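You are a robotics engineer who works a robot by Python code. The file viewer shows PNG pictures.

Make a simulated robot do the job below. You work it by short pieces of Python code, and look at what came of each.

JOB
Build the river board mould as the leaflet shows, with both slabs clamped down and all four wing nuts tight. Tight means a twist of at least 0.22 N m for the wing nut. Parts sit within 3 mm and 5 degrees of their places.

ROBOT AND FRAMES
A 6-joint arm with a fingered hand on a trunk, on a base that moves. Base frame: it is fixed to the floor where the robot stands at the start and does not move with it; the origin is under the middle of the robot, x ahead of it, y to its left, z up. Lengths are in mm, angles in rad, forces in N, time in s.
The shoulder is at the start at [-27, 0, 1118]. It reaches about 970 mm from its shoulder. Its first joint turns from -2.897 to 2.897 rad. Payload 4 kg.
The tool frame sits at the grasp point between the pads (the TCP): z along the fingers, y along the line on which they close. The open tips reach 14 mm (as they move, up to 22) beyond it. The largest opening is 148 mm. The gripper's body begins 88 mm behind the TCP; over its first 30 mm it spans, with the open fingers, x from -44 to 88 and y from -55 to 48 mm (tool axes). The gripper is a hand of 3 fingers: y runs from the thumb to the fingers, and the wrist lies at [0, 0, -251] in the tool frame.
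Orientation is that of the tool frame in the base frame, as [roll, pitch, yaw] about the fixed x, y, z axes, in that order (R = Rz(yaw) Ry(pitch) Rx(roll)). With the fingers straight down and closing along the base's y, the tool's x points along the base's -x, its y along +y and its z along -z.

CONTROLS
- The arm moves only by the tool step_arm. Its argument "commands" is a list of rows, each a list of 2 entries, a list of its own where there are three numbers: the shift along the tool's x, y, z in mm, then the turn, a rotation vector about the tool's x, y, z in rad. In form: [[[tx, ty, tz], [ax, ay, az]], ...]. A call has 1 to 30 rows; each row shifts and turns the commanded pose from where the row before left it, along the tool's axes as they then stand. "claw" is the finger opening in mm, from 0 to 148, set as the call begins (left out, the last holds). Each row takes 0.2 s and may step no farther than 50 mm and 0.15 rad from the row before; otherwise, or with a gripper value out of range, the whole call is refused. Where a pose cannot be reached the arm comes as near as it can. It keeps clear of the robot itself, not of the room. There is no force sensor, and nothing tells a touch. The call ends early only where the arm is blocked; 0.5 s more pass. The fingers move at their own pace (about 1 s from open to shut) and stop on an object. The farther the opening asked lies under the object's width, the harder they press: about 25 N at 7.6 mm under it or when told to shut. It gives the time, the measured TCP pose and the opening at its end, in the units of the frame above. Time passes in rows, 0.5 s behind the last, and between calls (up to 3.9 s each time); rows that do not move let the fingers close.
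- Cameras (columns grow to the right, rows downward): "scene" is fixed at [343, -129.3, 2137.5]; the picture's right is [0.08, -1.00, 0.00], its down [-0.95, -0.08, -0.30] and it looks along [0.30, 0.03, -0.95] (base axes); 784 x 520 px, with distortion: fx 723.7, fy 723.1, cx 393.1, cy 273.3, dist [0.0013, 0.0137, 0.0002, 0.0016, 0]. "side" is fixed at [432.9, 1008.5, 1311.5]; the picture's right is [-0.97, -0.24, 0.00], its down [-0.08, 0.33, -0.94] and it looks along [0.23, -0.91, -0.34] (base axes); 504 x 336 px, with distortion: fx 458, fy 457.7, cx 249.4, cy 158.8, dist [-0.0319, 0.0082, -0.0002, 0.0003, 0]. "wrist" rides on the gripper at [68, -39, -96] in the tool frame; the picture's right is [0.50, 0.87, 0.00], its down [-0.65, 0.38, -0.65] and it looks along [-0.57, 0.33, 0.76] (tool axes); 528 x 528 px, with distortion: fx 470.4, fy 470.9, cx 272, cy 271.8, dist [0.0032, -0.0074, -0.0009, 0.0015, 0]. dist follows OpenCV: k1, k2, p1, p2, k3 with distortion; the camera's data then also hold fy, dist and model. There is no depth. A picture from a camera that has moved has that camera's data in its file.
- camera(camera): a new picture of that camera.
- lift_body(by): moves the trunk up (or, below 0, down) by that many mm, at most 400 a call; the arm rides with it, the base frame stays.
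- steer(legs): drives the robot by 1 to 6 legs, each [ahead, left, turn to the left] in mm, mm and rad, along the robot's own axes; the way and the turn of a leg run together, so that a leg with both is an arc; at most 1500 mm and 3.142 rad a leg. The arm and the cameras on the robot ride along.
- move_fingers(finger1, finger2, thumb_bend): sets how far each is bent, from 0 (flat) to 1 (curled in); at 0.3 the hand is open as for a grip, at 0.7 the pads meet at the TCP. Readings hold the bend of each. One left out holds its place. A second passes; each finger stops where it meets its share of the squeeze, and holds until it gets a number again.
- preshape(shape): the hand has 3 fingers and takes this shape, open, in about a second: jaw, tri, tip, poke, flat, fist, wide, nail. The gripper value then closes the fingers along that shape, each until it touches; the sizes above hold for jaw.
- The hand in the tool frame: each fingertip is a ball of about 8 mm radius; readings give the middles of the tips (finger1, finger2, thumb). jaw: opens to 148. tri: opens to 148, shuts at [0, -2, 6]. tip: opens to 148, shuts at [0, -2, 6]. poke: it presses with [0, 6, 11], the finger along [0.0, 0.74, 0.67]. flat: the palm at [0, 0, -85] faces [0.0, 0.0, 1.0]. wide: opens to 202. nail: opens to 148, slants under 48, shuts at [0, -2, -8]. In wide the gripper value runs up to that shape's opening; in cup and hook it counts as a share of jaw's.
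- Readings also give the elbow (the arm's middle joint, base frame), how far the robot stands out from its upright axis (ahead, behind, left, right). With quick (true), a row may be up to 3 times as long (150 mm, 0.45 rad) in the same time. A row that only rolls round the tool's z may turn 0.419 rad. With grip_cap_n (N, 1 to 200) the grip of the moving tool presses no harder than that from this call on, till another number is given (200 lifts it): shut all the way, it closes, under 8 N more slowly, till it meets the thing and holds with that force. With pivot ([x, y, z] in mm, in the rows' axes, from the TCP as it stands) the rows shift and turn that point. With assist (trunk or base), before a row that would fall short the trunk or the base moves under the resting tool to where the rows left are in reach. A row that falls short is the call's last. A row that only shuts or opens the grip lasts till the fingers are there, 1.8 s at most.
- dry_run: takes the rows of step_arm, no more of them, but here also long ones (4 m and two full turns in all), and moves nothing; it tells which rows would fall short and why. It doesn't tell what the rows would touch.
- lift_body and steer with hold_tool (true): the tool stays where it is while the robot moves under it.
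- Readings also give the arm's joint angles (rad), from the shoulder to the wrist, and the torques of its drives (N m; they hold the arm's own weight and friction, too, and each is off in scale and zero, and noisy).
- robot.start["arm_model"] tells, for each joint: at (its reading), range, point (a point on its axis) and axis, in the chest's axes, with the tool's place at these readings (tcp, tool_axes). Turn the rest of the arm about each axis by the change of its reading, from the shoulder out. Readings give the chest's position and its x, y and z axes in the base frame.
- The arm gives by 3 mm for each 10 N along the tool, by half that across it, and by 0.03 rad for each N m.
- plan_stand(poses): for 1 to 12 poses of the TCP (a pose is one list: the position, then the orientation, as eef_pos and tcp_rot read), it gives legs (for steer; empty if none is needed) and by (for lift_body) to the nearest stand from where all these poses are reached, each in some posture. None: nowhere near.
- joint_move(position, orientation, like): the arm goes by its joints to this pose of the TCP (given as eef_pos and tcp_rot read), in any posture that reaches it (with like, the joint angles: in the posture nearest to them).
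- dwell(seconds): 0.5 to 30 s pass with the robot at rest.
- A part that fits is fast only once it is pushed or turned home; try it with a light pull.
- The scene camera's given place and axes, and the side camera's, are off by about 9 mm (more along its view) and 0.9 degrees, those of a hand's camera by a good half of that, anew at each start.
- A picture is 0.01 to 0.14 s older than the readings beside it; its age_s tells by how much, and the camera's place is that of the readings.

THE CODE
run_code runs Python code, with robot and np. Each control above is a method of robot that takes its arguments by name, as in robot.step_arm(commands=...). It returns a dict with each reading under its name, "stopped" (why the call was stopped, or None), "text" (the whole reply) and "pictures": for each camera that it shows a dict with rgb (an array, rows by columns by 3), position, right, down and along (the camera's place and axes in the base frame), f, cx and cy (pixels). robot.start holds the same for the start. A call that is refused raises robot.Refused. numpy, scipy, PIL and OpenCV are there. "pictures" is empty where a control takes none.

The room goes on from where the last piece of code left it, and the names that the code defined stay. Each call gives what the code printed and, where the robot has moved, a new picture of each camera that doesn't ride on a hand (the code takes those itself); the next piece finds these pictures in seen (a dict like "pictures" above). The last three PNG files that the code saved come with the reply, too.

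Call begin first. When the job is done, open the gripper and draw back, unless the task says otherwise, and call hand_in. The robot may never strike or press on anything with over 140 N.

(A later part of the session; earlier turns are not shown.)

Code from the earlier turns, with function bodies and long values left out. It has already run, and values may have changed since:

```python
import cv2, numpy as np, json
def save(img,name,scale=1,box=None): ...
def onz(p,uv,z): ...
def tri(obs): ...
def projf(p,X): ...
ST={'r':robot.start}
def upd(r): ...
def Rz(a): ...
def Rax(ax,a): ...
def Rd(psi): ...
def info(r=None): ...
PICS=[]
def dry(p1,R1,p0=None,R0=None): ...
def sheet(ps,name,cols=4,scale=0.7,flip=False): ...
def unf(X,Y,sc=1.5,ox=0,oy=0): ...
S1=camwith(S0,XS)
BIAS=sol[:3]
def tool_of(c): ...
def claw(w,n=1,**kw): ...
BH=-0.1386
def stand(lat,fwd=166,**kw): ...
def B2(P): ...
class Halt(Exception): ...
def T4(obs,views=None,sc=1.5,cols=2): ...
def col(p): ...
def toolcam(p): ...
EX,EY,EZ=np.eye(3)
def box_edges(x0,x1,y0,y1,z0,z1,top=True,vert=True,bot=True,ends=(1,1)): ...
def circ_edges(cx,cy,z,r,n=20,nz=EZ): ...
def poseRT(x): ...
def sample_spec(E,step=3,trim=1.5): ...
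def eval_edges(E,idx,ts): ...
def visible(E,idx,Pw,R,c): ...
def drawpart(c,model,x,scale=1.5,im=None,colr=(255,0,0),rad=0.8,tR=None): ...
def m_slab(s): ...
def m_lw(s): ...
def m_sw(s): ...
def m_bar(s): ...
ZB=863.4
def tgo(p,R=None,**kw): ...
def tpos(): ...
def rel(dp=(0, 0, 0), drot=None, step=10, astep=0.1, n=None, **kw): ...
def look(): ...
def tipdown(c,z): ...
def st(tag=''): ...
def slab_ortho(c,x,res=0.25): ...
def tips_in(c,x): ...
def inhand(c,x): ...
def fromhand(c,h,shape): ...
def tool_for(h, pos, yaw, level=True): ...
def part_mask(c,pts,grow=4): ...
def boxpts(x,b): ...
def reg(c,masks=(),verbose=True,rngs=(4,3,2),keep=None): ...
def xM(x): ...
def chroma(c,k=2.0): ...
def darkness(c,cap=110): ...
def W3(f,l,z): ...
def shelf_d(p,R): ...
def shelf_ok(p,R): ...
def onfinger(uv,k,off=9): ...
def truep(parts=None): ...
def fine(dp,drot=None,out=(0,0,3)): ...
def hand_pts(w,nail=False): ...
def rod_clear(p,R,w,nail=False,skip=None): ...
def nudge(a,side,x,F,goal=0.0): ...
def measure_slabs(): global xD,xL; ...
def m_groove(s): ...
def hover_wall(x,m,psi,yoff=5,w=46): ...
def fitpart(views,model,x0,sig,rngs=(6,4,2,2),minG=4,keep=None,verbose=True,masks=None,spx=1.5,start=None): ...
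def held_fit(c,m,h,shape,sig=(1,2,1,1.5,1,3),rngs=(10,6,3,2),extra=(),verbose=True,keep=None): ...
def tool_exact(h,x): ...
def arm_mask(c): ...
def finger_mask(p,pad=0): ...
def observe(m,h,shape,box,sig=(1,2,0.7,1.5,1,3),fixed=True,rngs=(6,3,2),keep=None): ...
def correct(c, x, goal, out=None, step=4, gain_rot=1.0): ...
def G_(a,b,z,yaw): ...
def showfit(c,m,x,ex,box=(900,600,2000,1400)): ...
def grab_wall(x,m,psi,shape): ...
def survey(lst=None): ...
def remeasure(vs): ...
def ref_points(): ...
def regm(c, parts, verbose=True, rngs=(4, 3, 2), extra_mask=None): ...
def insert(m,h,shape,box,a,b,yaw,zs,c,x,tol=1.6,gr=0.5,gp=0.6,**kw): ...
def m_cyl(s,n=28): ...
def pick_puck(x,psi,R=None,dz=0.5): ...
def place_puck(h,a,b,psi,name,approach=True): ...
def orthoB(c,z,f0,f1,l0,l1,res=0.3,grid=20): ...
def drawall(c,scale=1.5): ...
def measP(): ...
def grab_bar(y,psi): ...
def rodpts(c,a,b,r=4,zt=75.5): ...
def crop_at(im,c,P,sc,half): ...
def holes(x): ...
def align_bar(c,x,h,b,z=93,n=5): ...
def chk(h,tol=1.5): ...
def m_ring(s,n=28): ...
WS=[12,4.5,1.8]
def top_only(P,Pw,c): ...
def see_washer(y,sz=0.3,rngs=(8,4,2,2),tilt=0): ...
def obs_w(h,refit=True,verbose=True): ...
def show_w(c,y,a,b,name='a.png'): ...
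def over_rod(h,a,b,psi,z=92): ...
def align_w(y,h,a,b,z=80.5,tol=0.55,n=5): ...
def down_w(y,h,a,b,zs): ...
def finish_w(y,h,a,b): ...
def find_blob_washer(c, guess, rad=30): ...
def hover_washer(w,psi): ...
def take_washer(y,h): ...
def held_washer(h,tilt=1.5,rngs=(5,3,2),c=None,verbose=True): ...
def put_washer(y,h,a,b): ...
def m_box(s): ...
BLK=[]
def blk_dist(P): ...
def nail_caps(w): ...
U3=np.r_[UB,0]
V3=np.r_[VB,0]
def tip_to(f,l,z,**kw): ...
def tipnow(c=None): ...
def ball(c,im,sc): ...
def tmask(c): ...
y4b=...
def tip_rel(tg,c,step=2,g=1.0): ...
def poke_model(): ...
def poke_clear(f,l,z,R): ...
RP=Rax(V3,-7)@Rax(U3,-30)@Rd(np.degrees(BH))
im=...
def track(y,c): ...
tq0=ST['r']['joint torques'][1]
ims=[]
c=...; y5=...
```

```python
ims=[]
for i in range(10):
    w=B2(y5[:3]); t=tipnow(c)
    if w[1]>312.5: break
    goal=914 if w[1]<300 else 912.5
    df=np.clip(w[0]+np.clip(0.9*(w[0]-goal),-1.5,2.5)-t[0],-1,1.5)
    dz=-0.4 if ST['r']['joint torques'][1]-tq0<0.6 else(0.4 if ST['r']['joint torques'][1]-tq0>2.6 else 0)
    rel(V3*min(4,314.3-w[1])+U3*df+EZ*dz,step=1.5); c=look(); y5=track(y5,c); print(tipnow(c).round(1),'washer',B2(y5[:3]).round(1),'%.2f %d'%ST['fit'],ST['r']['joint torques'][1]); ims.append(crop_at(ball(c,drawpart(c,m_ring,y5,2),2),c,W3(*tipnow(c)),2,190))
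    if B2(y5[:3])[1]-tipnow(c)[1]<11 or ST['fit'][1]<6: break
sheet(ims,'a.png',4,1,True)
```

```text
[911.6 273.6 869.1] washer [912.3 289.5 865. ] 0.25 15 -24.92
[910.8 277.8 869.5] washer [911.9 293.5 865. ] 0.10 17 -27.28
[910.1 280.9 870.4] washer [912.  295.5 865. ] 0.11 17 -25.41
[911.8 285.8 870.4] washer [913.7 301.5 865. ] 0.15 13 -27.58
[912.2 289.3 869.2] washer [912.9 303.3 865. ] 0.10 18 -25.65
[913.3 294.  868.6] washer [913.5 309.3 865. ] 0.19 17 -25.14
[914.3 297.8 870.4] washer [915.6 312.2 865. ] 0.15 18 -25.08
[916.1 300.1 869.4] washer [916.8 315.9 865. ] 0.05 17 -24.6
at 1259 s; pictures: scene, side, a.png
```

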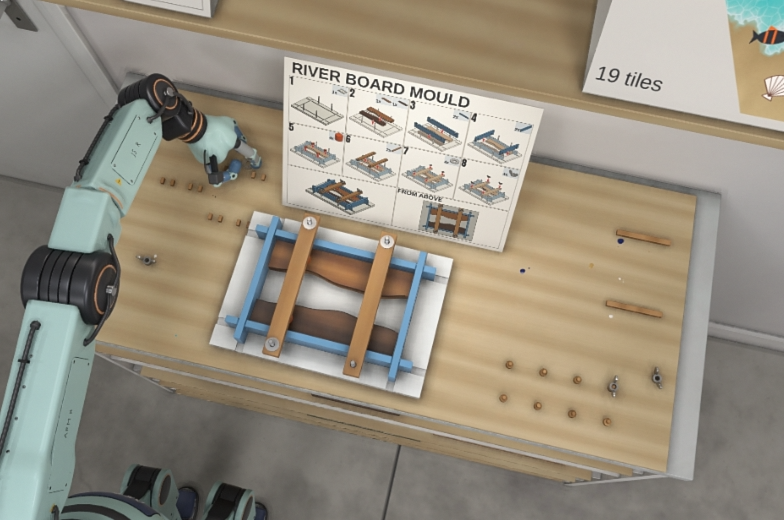

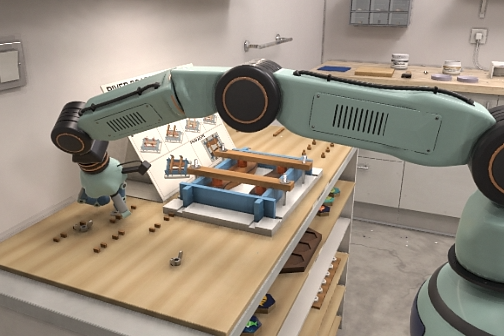

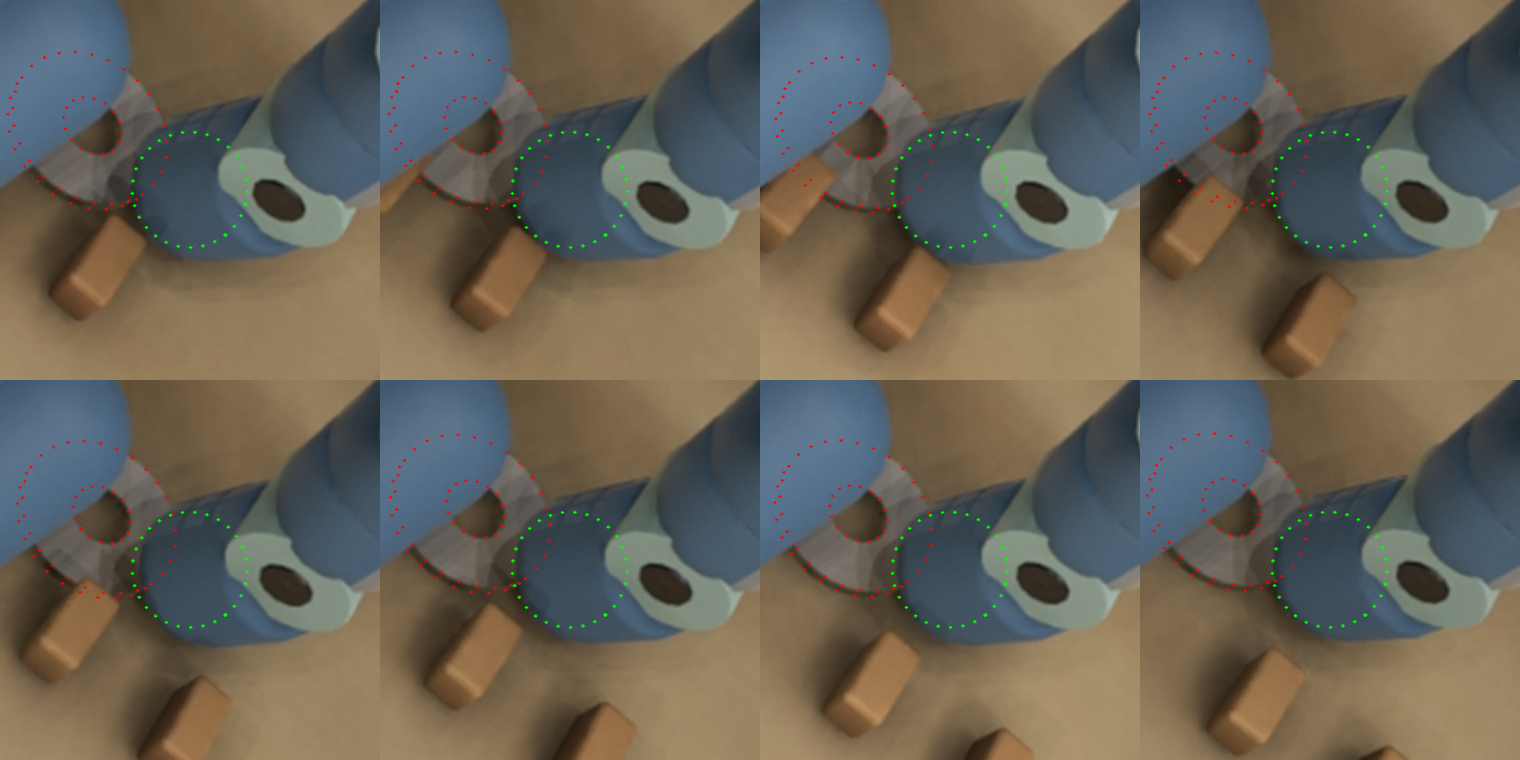

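```python
rel(-V3*4,step=2); rel((0,0,25),step=8); c=look(); y5=track(y5,c); print(B2(y5[:3]),ST['fit'])
tip_to(820,340,950,step=20); tgo(W3(740,380,980),Rd(-8)); upd(robot.preshape(shape='nail')); claw(33,2); tgo(W3(740,380,980),Rd(-98))
stand(325,221); upd(robot.lift_body(by=30)); info()
for tilt in(0,1.5,3):
    R=Rax(V3,-tilt)@Rd(-98); print(tilt,[dry(np.r_[y5[:2],z]-BIAS,R).split('\n')[0][:110] for z in(900,860)])
```

```text
[916.37  315.784 865.   ] (np.float64(0.07870778642116646), 21)
stand: fwd 216 lat 329 head -0.136
t 1274.6 p [ 785.5  227.1 1010.6] psi -98.2 z [ 0.    -0.004 -1.   ] w 32.6 q [-0.01, 0.506, 0.0, 1.59, -0.005, 0.942, 0.023] base [259.5, 295.6, -0.136] trunk [-297.0, 19.0]
0 ['every row is in reach', 'every row is in reach']
1.5 ['every row is in reach', 'every row is in reach']
3 ['every row is in reach', 'every row is in reach']
at 1275 s; pictures: scene, side
```

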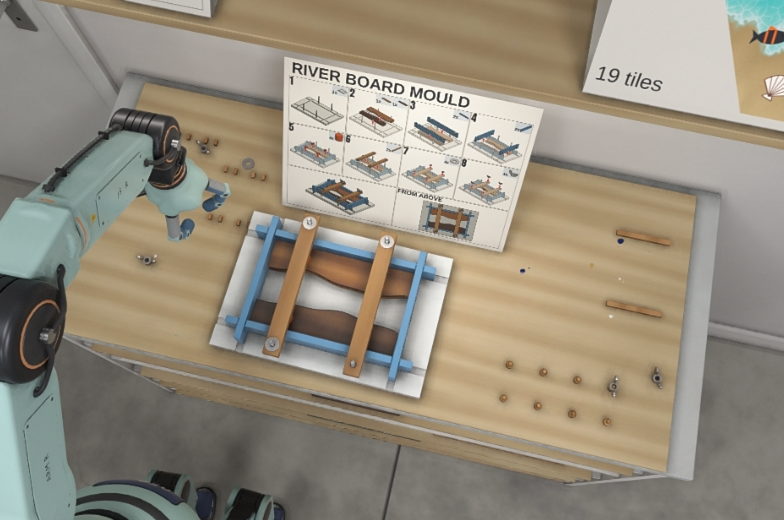

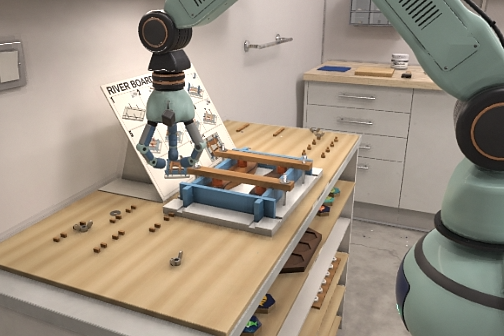

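```python
for psi in(-104,-101,-98,-95,-92):
    H=nail_caps(33); P=np.r_[y5[:2],863.1]+H[:,:3]@Rd(psi).T; print(psi,(blk_dist(P).min(1)-H[:,3]).min().round(1))
R=Rax(V3,-1)@Rd(-96)
tgo(W3(780,330,940),R,step=25); tgo(np.r_[y5[:2],ZB+40],R,step=20); tgo(np.r_[y5[:2],ZB+22],R,step=8); info()
y=np.r_[y5[:2],865,0,0,0,WS]; c,y,h=see_washer(y,sz=1); print(B2(y[:3]))
im=drawpart(c,m_ring,y)
for yb in BLK[4:8]: im=drawpart(c,m_box,yb,1.5,im)
save(im[::-1,::-1],'a.png')
```

```text
-104 2.0
-101 3.4
-98 4.8
-95 6.2
-92 5.3
t 1279.1 p [951.1 187.6 885.8] psi -96.2 z [ 0.017  0.001 -1.   ] w 32.6 q [0.019, 1.196, 0.0, 0.6, 0.005, 1.225, -0.045] base [259.6, 295.6, -0.136] trunk [-297.0, 19.0]
washer in hand [-1.66  0.14 20.07] z 865.0 fit 0.07 40 tips [[20.6, 11.8, -7.6], [-21.5, 11.5, -8.4], [0.2, -23.9, -7.5]] tq -28.06
[916.852 314.136 864.991]
at 1280 s; pictures: scene, side, a.png
```

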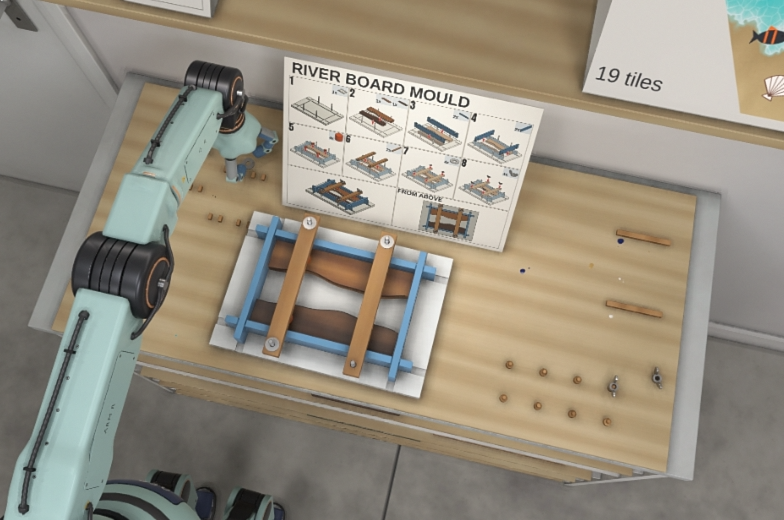

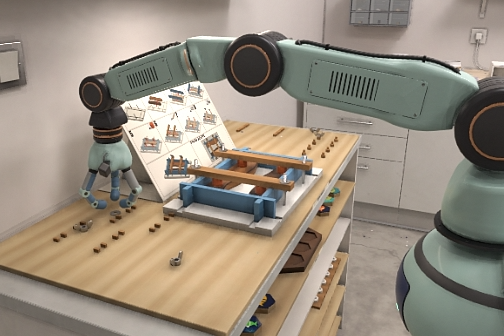

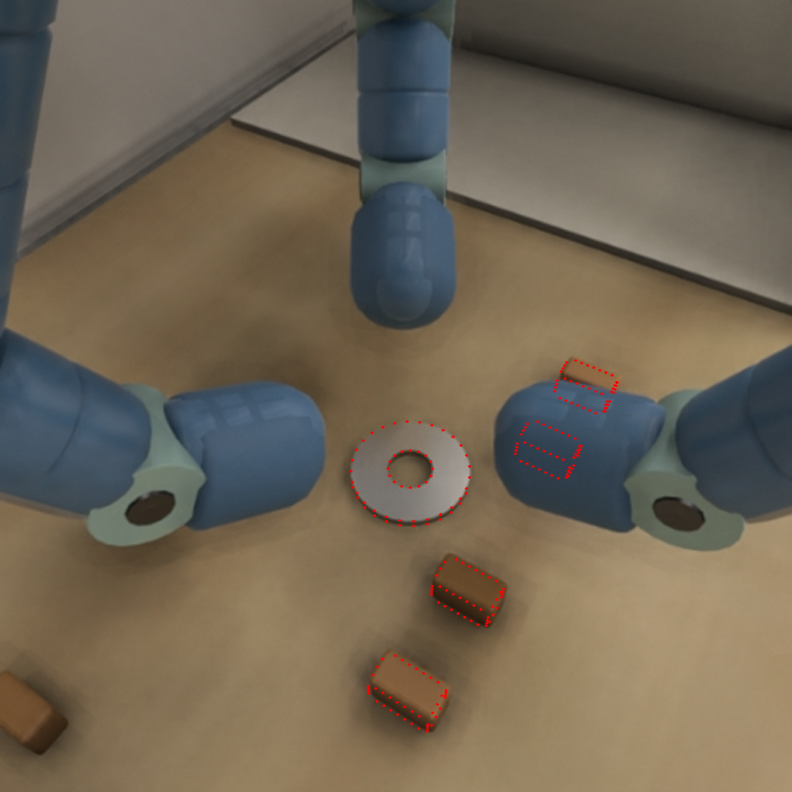

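```python
rel((0,0,0),np.r_[V3[:2]*0.7,-1.5]); c,y,h=see_washer(y,sz=1); c,y,h=take_washer(y,h)
```

```text
washer in hand [-1.63  0.43 20.19] z 865.0 fit 0.04 43 tips [[20.6, 11.8, -7.6], [-21.5, 11.5, -8.4], [0.2, -23.9, -7.5]] tq -27.78
washer in hand [ 0.33  0.34 13.79] z 864.7 fit 0.07 40 tips [[20.6, 11.8, -7.6], [-21.5, 11.5, -8.4], [0.2, -23.9, -7.5]] tq -28.23
washer in hand [ 0.25 -0.65  2.36] z 864.4 fit 0.07 44 tips [[20.6, 11.8, -7.6], [-21.5, 11.5, -8.4], [0.2, -23.9, -7.5]] tq -28.42
washer in hand [-0.2  -0.26 -2.28] z 865.4 fit 0.14 44 tips [[20.6, 11.8, -7.6], [-21.5, 11.5, -8.4], [0.2, -23.9, -7.5]] tq -28.49
washer in hand [-0.55 -0.28 -3.91] z 865.4 fit 0.07 43 tips [[20.6, 11.8, -7.6], [-21.5, 11.5, -8.4], [0.2, -23.9, -7.5]] tq -26.82
washer in hand [-0.47 -0.24 -4.62] z 865.1 fit 0.07 44 tips [[20.9, 12.0, -7.6], [-21.6, 11.7, -7.6], [0.2, -23.9, -7.5]] tq -25.5
 p [952.016 185.848 861.042] w 18.5 tips [[13.6, 8.4, -7.6], [-13.4, 8.3, -8.1], [0.1, -18.8, -9.4]] tq [0.85, -25.66, 0.75, -4.9, 0.0, 0.14, 0.02]
washer in hand [-0.24 -0.6  -3.87] tilt [0.  0.9] fit 0.29 28 tips [[13.6, 8.4, -7.6], [-13.4, 8.3, -8.1], [0.1, -18.8, -9.4]]
at 1289 s; pictures: scene, side, b.png
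```

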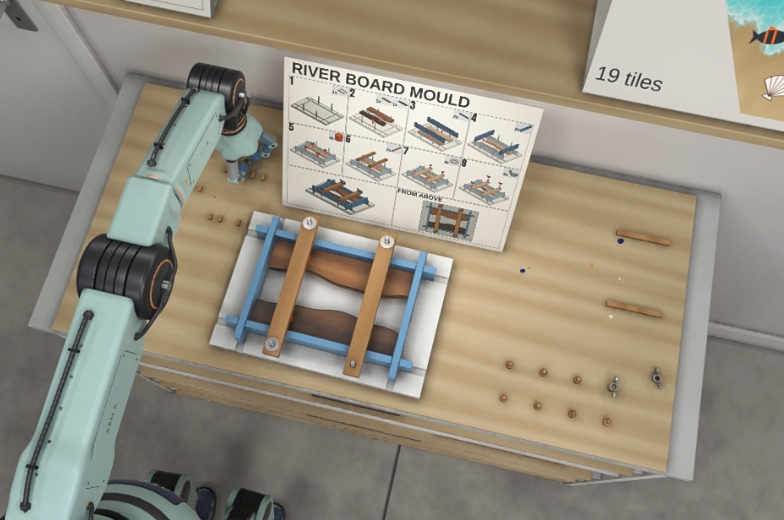

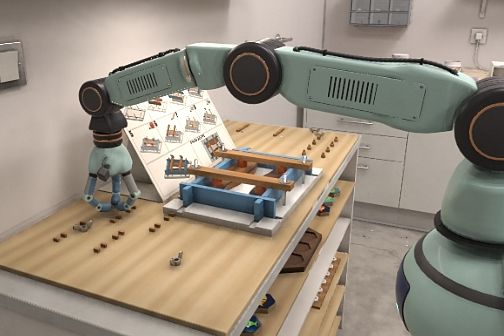

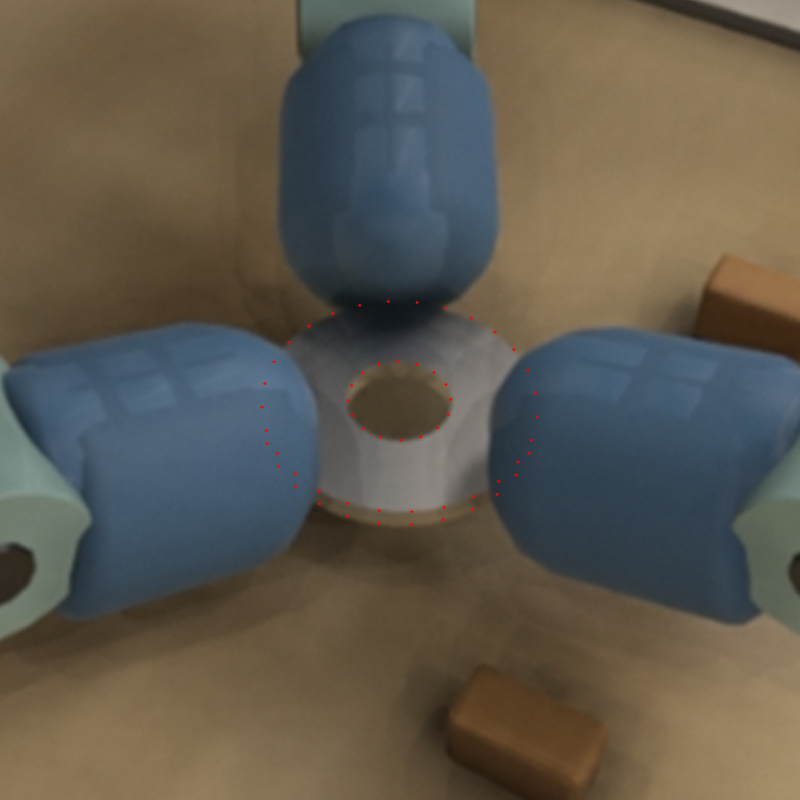

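```python
rel((0,0,32),step=8); tgo(W3(800,330,950),Rd(-98),step=15); tgo(W3(720,300,1000),Rd(-70),step=20); c,y,h=held_washer(h)
c,y,h=over_rod(h,-112,-70,-40,z=100); show_w(c,y,-112,-70,'c.png')
if ST['reg'][1]>100 and ST['fit'][1]>18: c,y,h=put_washer(y,h,-112,-70)
```

```text
washer in hand [ 0.24 -0.82 -4.07] tilt [-0.1 -0.8] fit 0.30 27 tips [[14.3, 8.0, -7.1], [-13.4, 7.4, -8.5], [0.1, -18.8, -9.4]]
M [-111.89  -70.42   99.9    10.12   -0.02   -0.79] hand [-0.05 -0.77 -4.04] fit 0.14 30 reg [-0.5  0.1  0.2] 273 tq -17.66 w 18.6
M [-111.61  -69.6    80.97   10.12    0.02   -0.17] hand [-0.15 -0.75 -4.02] fit 0.13 27 reg [-0.  -0.3 -0. ] 263 tq -18.02 w 19.0
M [-111.72  -69.57   79.82   10.12   -0.26   -0.81] hand [ 0.13 -0.77 -4.05] fit 0.19 27 reg [ 0.1  0.1 -0.4] 264 tq -17.88 w 18.4
M [-112.35  -69.93   77.95   10.12   -0.31   -1.06] hand [ 0.43 -0.76 -4.02] fit 0.40 29 reg [-0.  -0.  -0.1] 259 tq -18.0 w 18.3
M [-112.38  -70.09   75.49   10.12   -0.29   -0.94] hand [ 0.33 -0.75 -4.04] fit 0.30 27 reg [ 0.2  0.8 -0.1] 254 tq -17.7 w 18.3
M [-111.33  -69.86   73.38   10.12   -0.47   -0.96] hand [ 0.32 -0.75 -4.06] fit 0.31 29 reg [-0.   0.2 -0. ] 241 tq -17.97 w 18.3
M [-112.45  -70.2    69.78   10.14   -0.51   -0.96] hand [ 0.32 -0.75 -4.06] fit 0.31 29 reg [-0.5 -0.3  0.5] 249 tq -17.75 w 18.3
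washer in hand [ 0.36 -0.75 -4.04] tilt [-0.3 -0.9] fit 0.38 26 tips [[14.3, 7.2, -7.4], [-14.4, 7.9, -8.6], [0.1, -18.8, -9.4]]
M [-112.29  -70.33   64.76   10.12   -0.45   -0.95] hand [ 0.32 -0.75 -4.06] fit 0.38 26 reg [ 0.6  0.3 -0.1] 248 tq -18.25 w 18.4
M [-111.56  -69.94   59.96   10.13   -0.46   -0.93] hand [ 0.32 -0.75 -4.06] fit 0.38 26 reg [ 1.   0.3 -0.6] 252 tq -17.97 w 18.1
M [-111.39  -69.96   57.93   10.1    -0.47   -0.95] hand [ 0.32 -0.75 -4.06] fit 0.38 26 reg [ 0.5 -0.2 -0.2] 248 tq -18.11 w 18.6
 p [567.116 -56.352 934.142] w 36.0 tips [[23.8, 12.5, -8.6], [-22.3, 13.5, -8.2], [-0.4, -26.2, -8.8]] tq [1.77, -17.79, 0.03, -4.16, -0.01, 0.07, 0.08]
at 1315 s; pictures: scene, side, c.png, b.png, a.png
```

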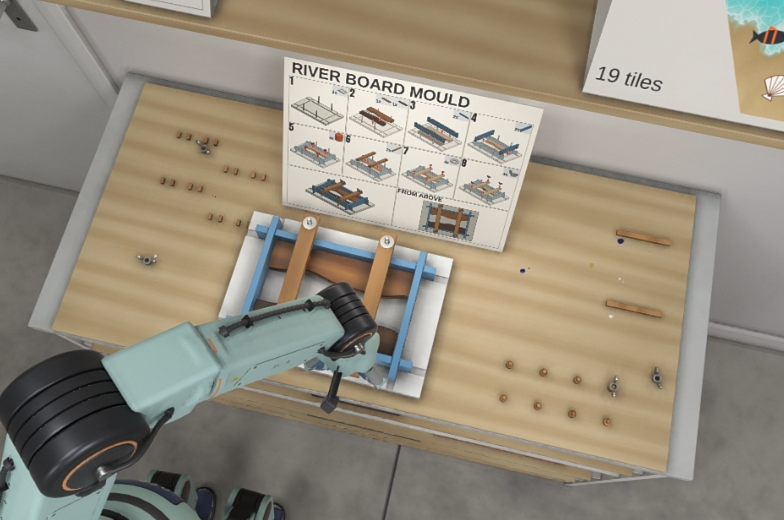

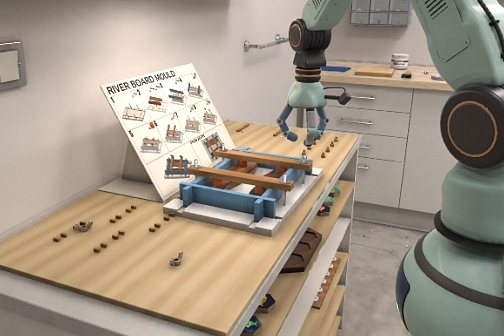

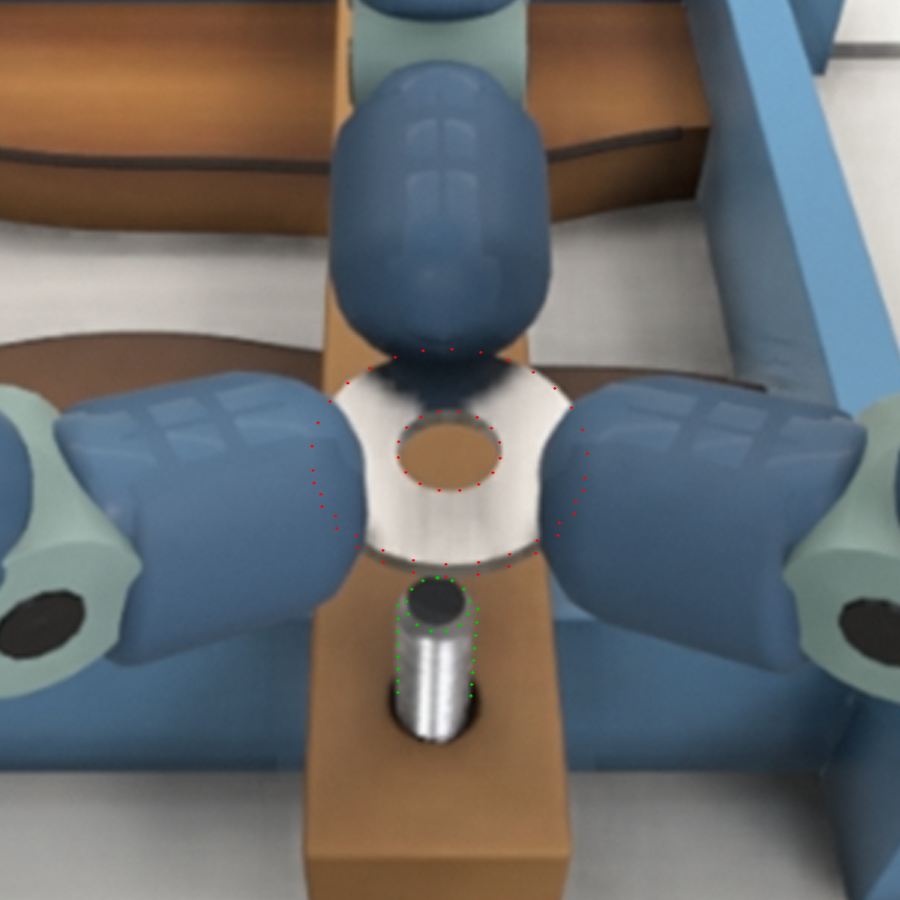

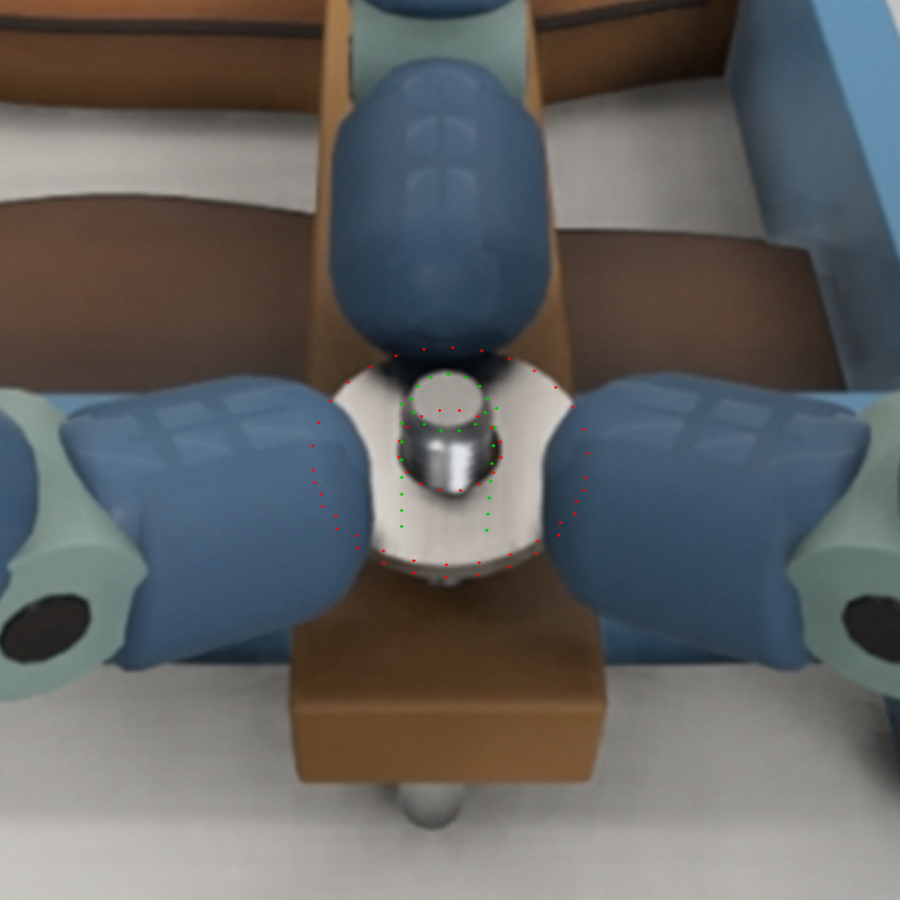

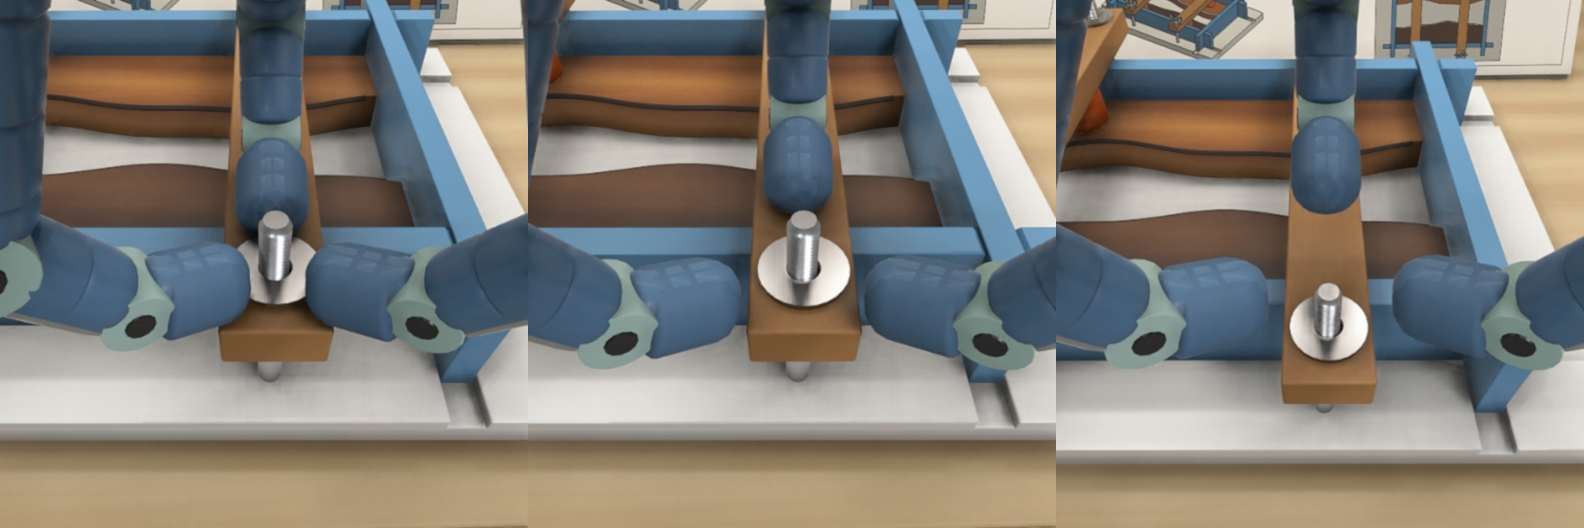

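```python
tgo(np.r_[tpos()[:2],1000],step=20); upd(robot.preshape(shape='jaw')); claw(100,1); tgo(W3(640,300,1000),step=35)
n1=onz(S1,(148,260),873); print(B2(n1))
NV=[]
tgo(np.r_[n1[:2],980],Rd(-38),step=35)
for psi,z in((-38,905),(-128,905),(-83,905),(52,905)):
    tgo(np.r_[n1[:2],z],Rd(psi),step=25); NV.append(look())
sheet(NV,'b.png',4,0.75,True)
sheet([crop_at(cv2.resize(c['rgb'],None,fx=4,fy=4,interpolation=cv2.INTER_CUBIC),c,n1,4,380) for c in NV],'a.png',2,1,True)
```

```text
[687.026 436.455 873.   ]
at 1335 s; pictures: scene, side, b.png, a.png
```

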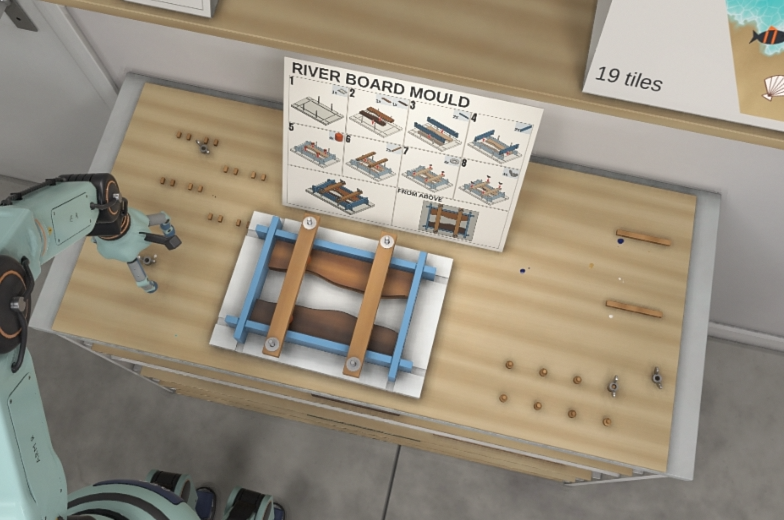

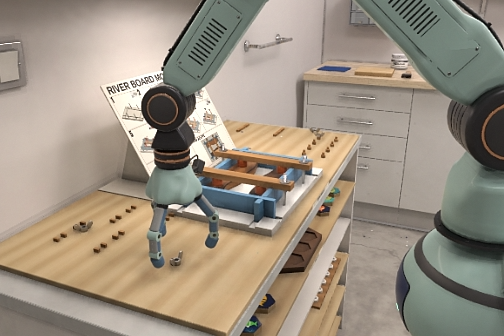

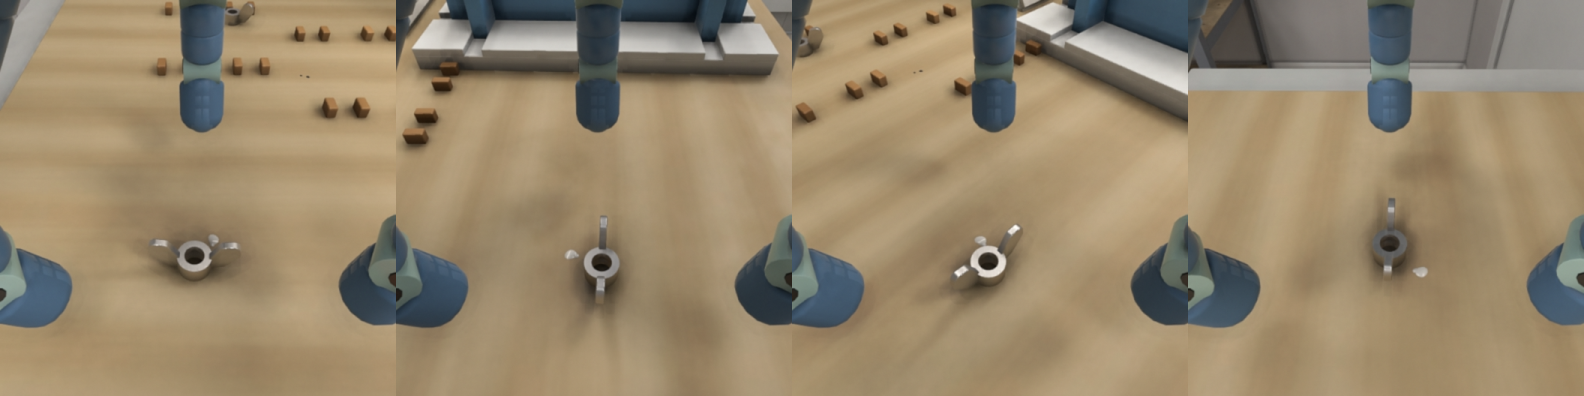

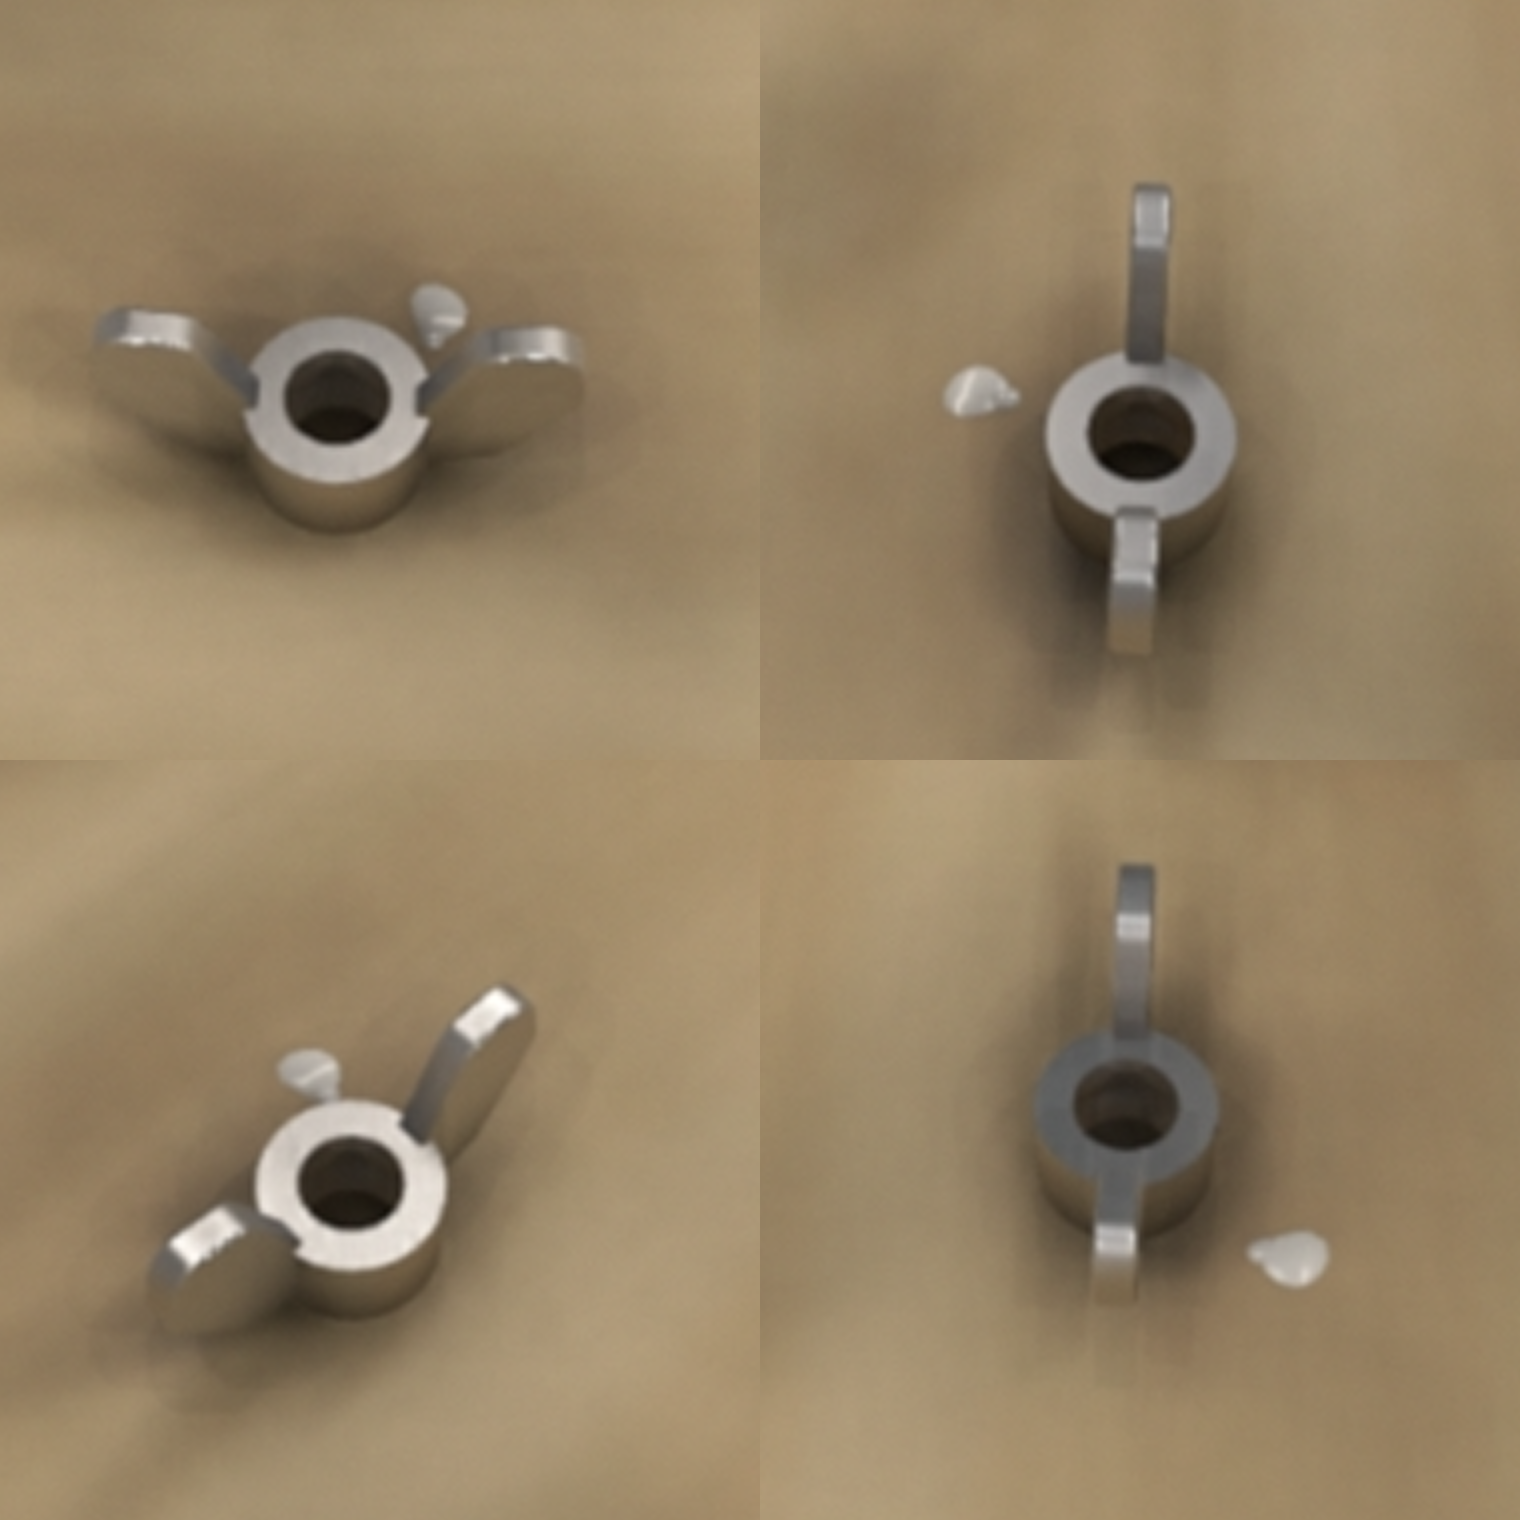

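```python
def crop_uv(c,P,X,Y,sc=4,half=380):
    u=projf(c,P)[0]; X0,Y0=int((u[0]+.5)*sc),int((u[1]+.5)*sc)
    return ((X0-half+(2*half-1-X)+.5)/sc-.5,(Y0-half+(2*half-1-Y)+.5)/sc-.5)
P,e=tri([(NV[0],crop_uv(NV[0],n1,337,398)),(NV[1],crop_uv(NV[1],n1,1141-760,434)),(NV[2],crop_uv(NV[2],n1,351,1184-760)),(NV[3],crop_uv(NV[3],n1,1126-760,1105-760))]); print(P,B2(P),e)
yn=fitpart(NV,m_ring,np.r_[P,0,0,0,7.5,4.2,9],[1,1,1,0,0,0,1,1,1],rngs=(4,3,2))
# wing top corners
for pts in([(0,190,316),(1,1150-760,243),(2,462,1030-760),(3,1115-760,1228-760)],):
    pass
A=onz(NV[1],crop_uv(NV[1],n1,1152-760,215),yn[2]+9); B=onz(NV[1],crop_uv(NV[1],n1,1135-760,548),yn[2]+9); yaw=np.degrees(np.arctan2(*(A-B)[1::-1])); print(yaw,np.linalg.norm(A-B))
def wingplane(c,ctr,yaw,off):
    R=Rz(yaw); side=np.sign((c['position']-ctr)@R[:,1]); X,Zz=np.meshgrid(np.arange(-25,25,0.04),np.arange(15,-13,-0.04))
    Pw=ctr+np.c_[X.ravel(),np.full(X.size,side*off),Zz.ravel()]@R.T; uv=projf(c,Pw).reshape(*X.shape,2).astype(np.float32); im=cv2.remap(c['rgb'],uv[...,0],uv[...,1],cv2.INTER_CUBIC)
    for x in range(-20,21,5):
        for z in range(-10,15,5): cv2.drawMarker(im,(int((x+25)/.04),int((15-z)/.04)),(255,0,0),0,8)
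    return im
cw=[c for c in PICS if c['cam']=='wrist' and abs(c['r']['time_s']-1083)<0.8]
sheet([wingplane(NV[0],yn[:3],yaw,1.5),wingplane(NV[2],yn[:3],yaw,1.5)],'a.png',1,1)
```

```text
[740.699 341.208 871.346] [686.456 440.269 871.346] [0.49, 0.5, 0.06, 0.5]
fit [741.1  340.77 870.53   0.     0.     0.     7.62   4.3    9.15] med 0.17 px n [50, 50, 50, 27] sd [0.07 0.08 0.16 0.06 0.07 0.33]
-101.65826889749438 29.20325764971651
at 1335 s; pictures: a.png
```

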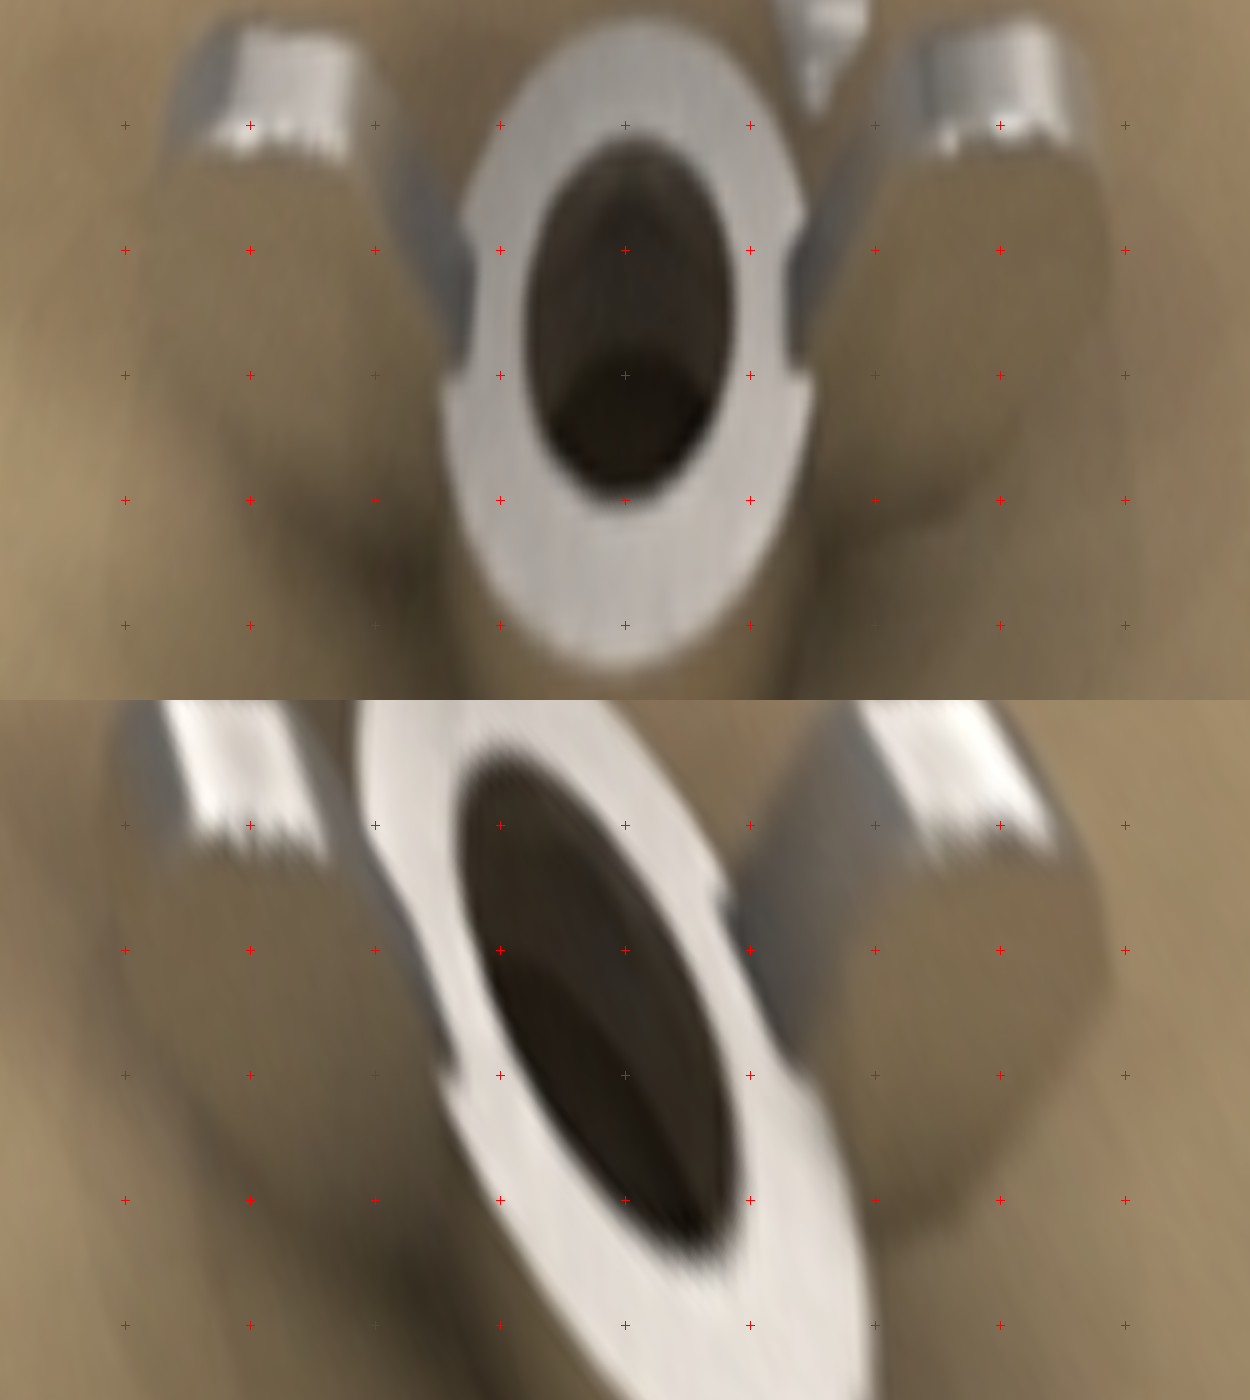

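```python
WP=np.array([(6.7,0),(11,8.2),(13,9.2),(17,9.4),(19,7.6),(19.5,4.5),(18.6,1.5),(13.5,-5),(7.5,-7)])
def m_nut(s):
    r,ri,H,th=s[:4]; E=circ_edges(0,0,0,ri,20)
    for t in np.linspace(0,2*np.pi,37)[:-1]:
        u=np.array([np.cos(t),np.sin(t),0]);tg=np.array([-u[1],u[0],0])*.1
        if abs(u[1])>0.3: E+=[(u*r-tg,u*r+tg,EZ,EZ),(u*r-tg-H*EZ,u*r+tg-H*EZ,u,u)]
    for sx in(1,-1):
        for A,B in zip(WP[:-2],WP[1:-1]):
            d=B-A; n=np.array([-d[1]*sx,0,d[0]]); n/=np.linalg.norm(n); L=np.linalg.norm(d)
            for f in((0.5,) if L<3.5 else(0.25,0.75) if L<7 else (0.2,0.4,0.6,0.8)):
                q=A+f*d; tg=np.array([d[0]*sx,0,d[1]])/L*.1
                for sy in(1,-1):
                    p=np.array([sx*q[0],sy*th/2,q[1]]); E.append((p-tg,p+tg,n,sy*EY))
    return E
NS=[7.6,4.25,9.0,3.0]
ims=[]
for c in NV:
    y=fitpart([c],m_nut,np.r_[yn[:2],872,yaw,0,0,NS],[2,2,2,4,0,0,0,0,0,0],rngs=(6,4,2,2),minG=3); ims.append(crop_at(drawpart(c,m_nut,y,4),c,y[:3],4,300))
sheet(ims,'a.png',2,1.2,True)
```

```text
fit [ 740.81  340.75  871.01 -101.58    0.      0.      7.6     4.25    9.      3.  ] med 0.15 px n [94] sd [0.48 0.12 0.86 0.63]
fit [ 741.2   341.03  871.06 -101.54    0.      0.      7.6     4.25    9.      3.  ] med 0.13 px n [89] sd [0.13 0.55 1.03 0.4 ]
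fit [ 740.71  341.28  871.63 -101.68    0.      0.      7.6     4.25    9.      3.  ] med 0.12 px n [97] sd [0.3  0.42 0.93 0.49]
fit [ 740.37  341.92  871.12 -101.54    0.      0.      7.6     4.25    9.      3.  ] med 0.17 px n [88] sd [0.13 0.62 1.04 0.45]
at 1335 s; pictures: a.png
```

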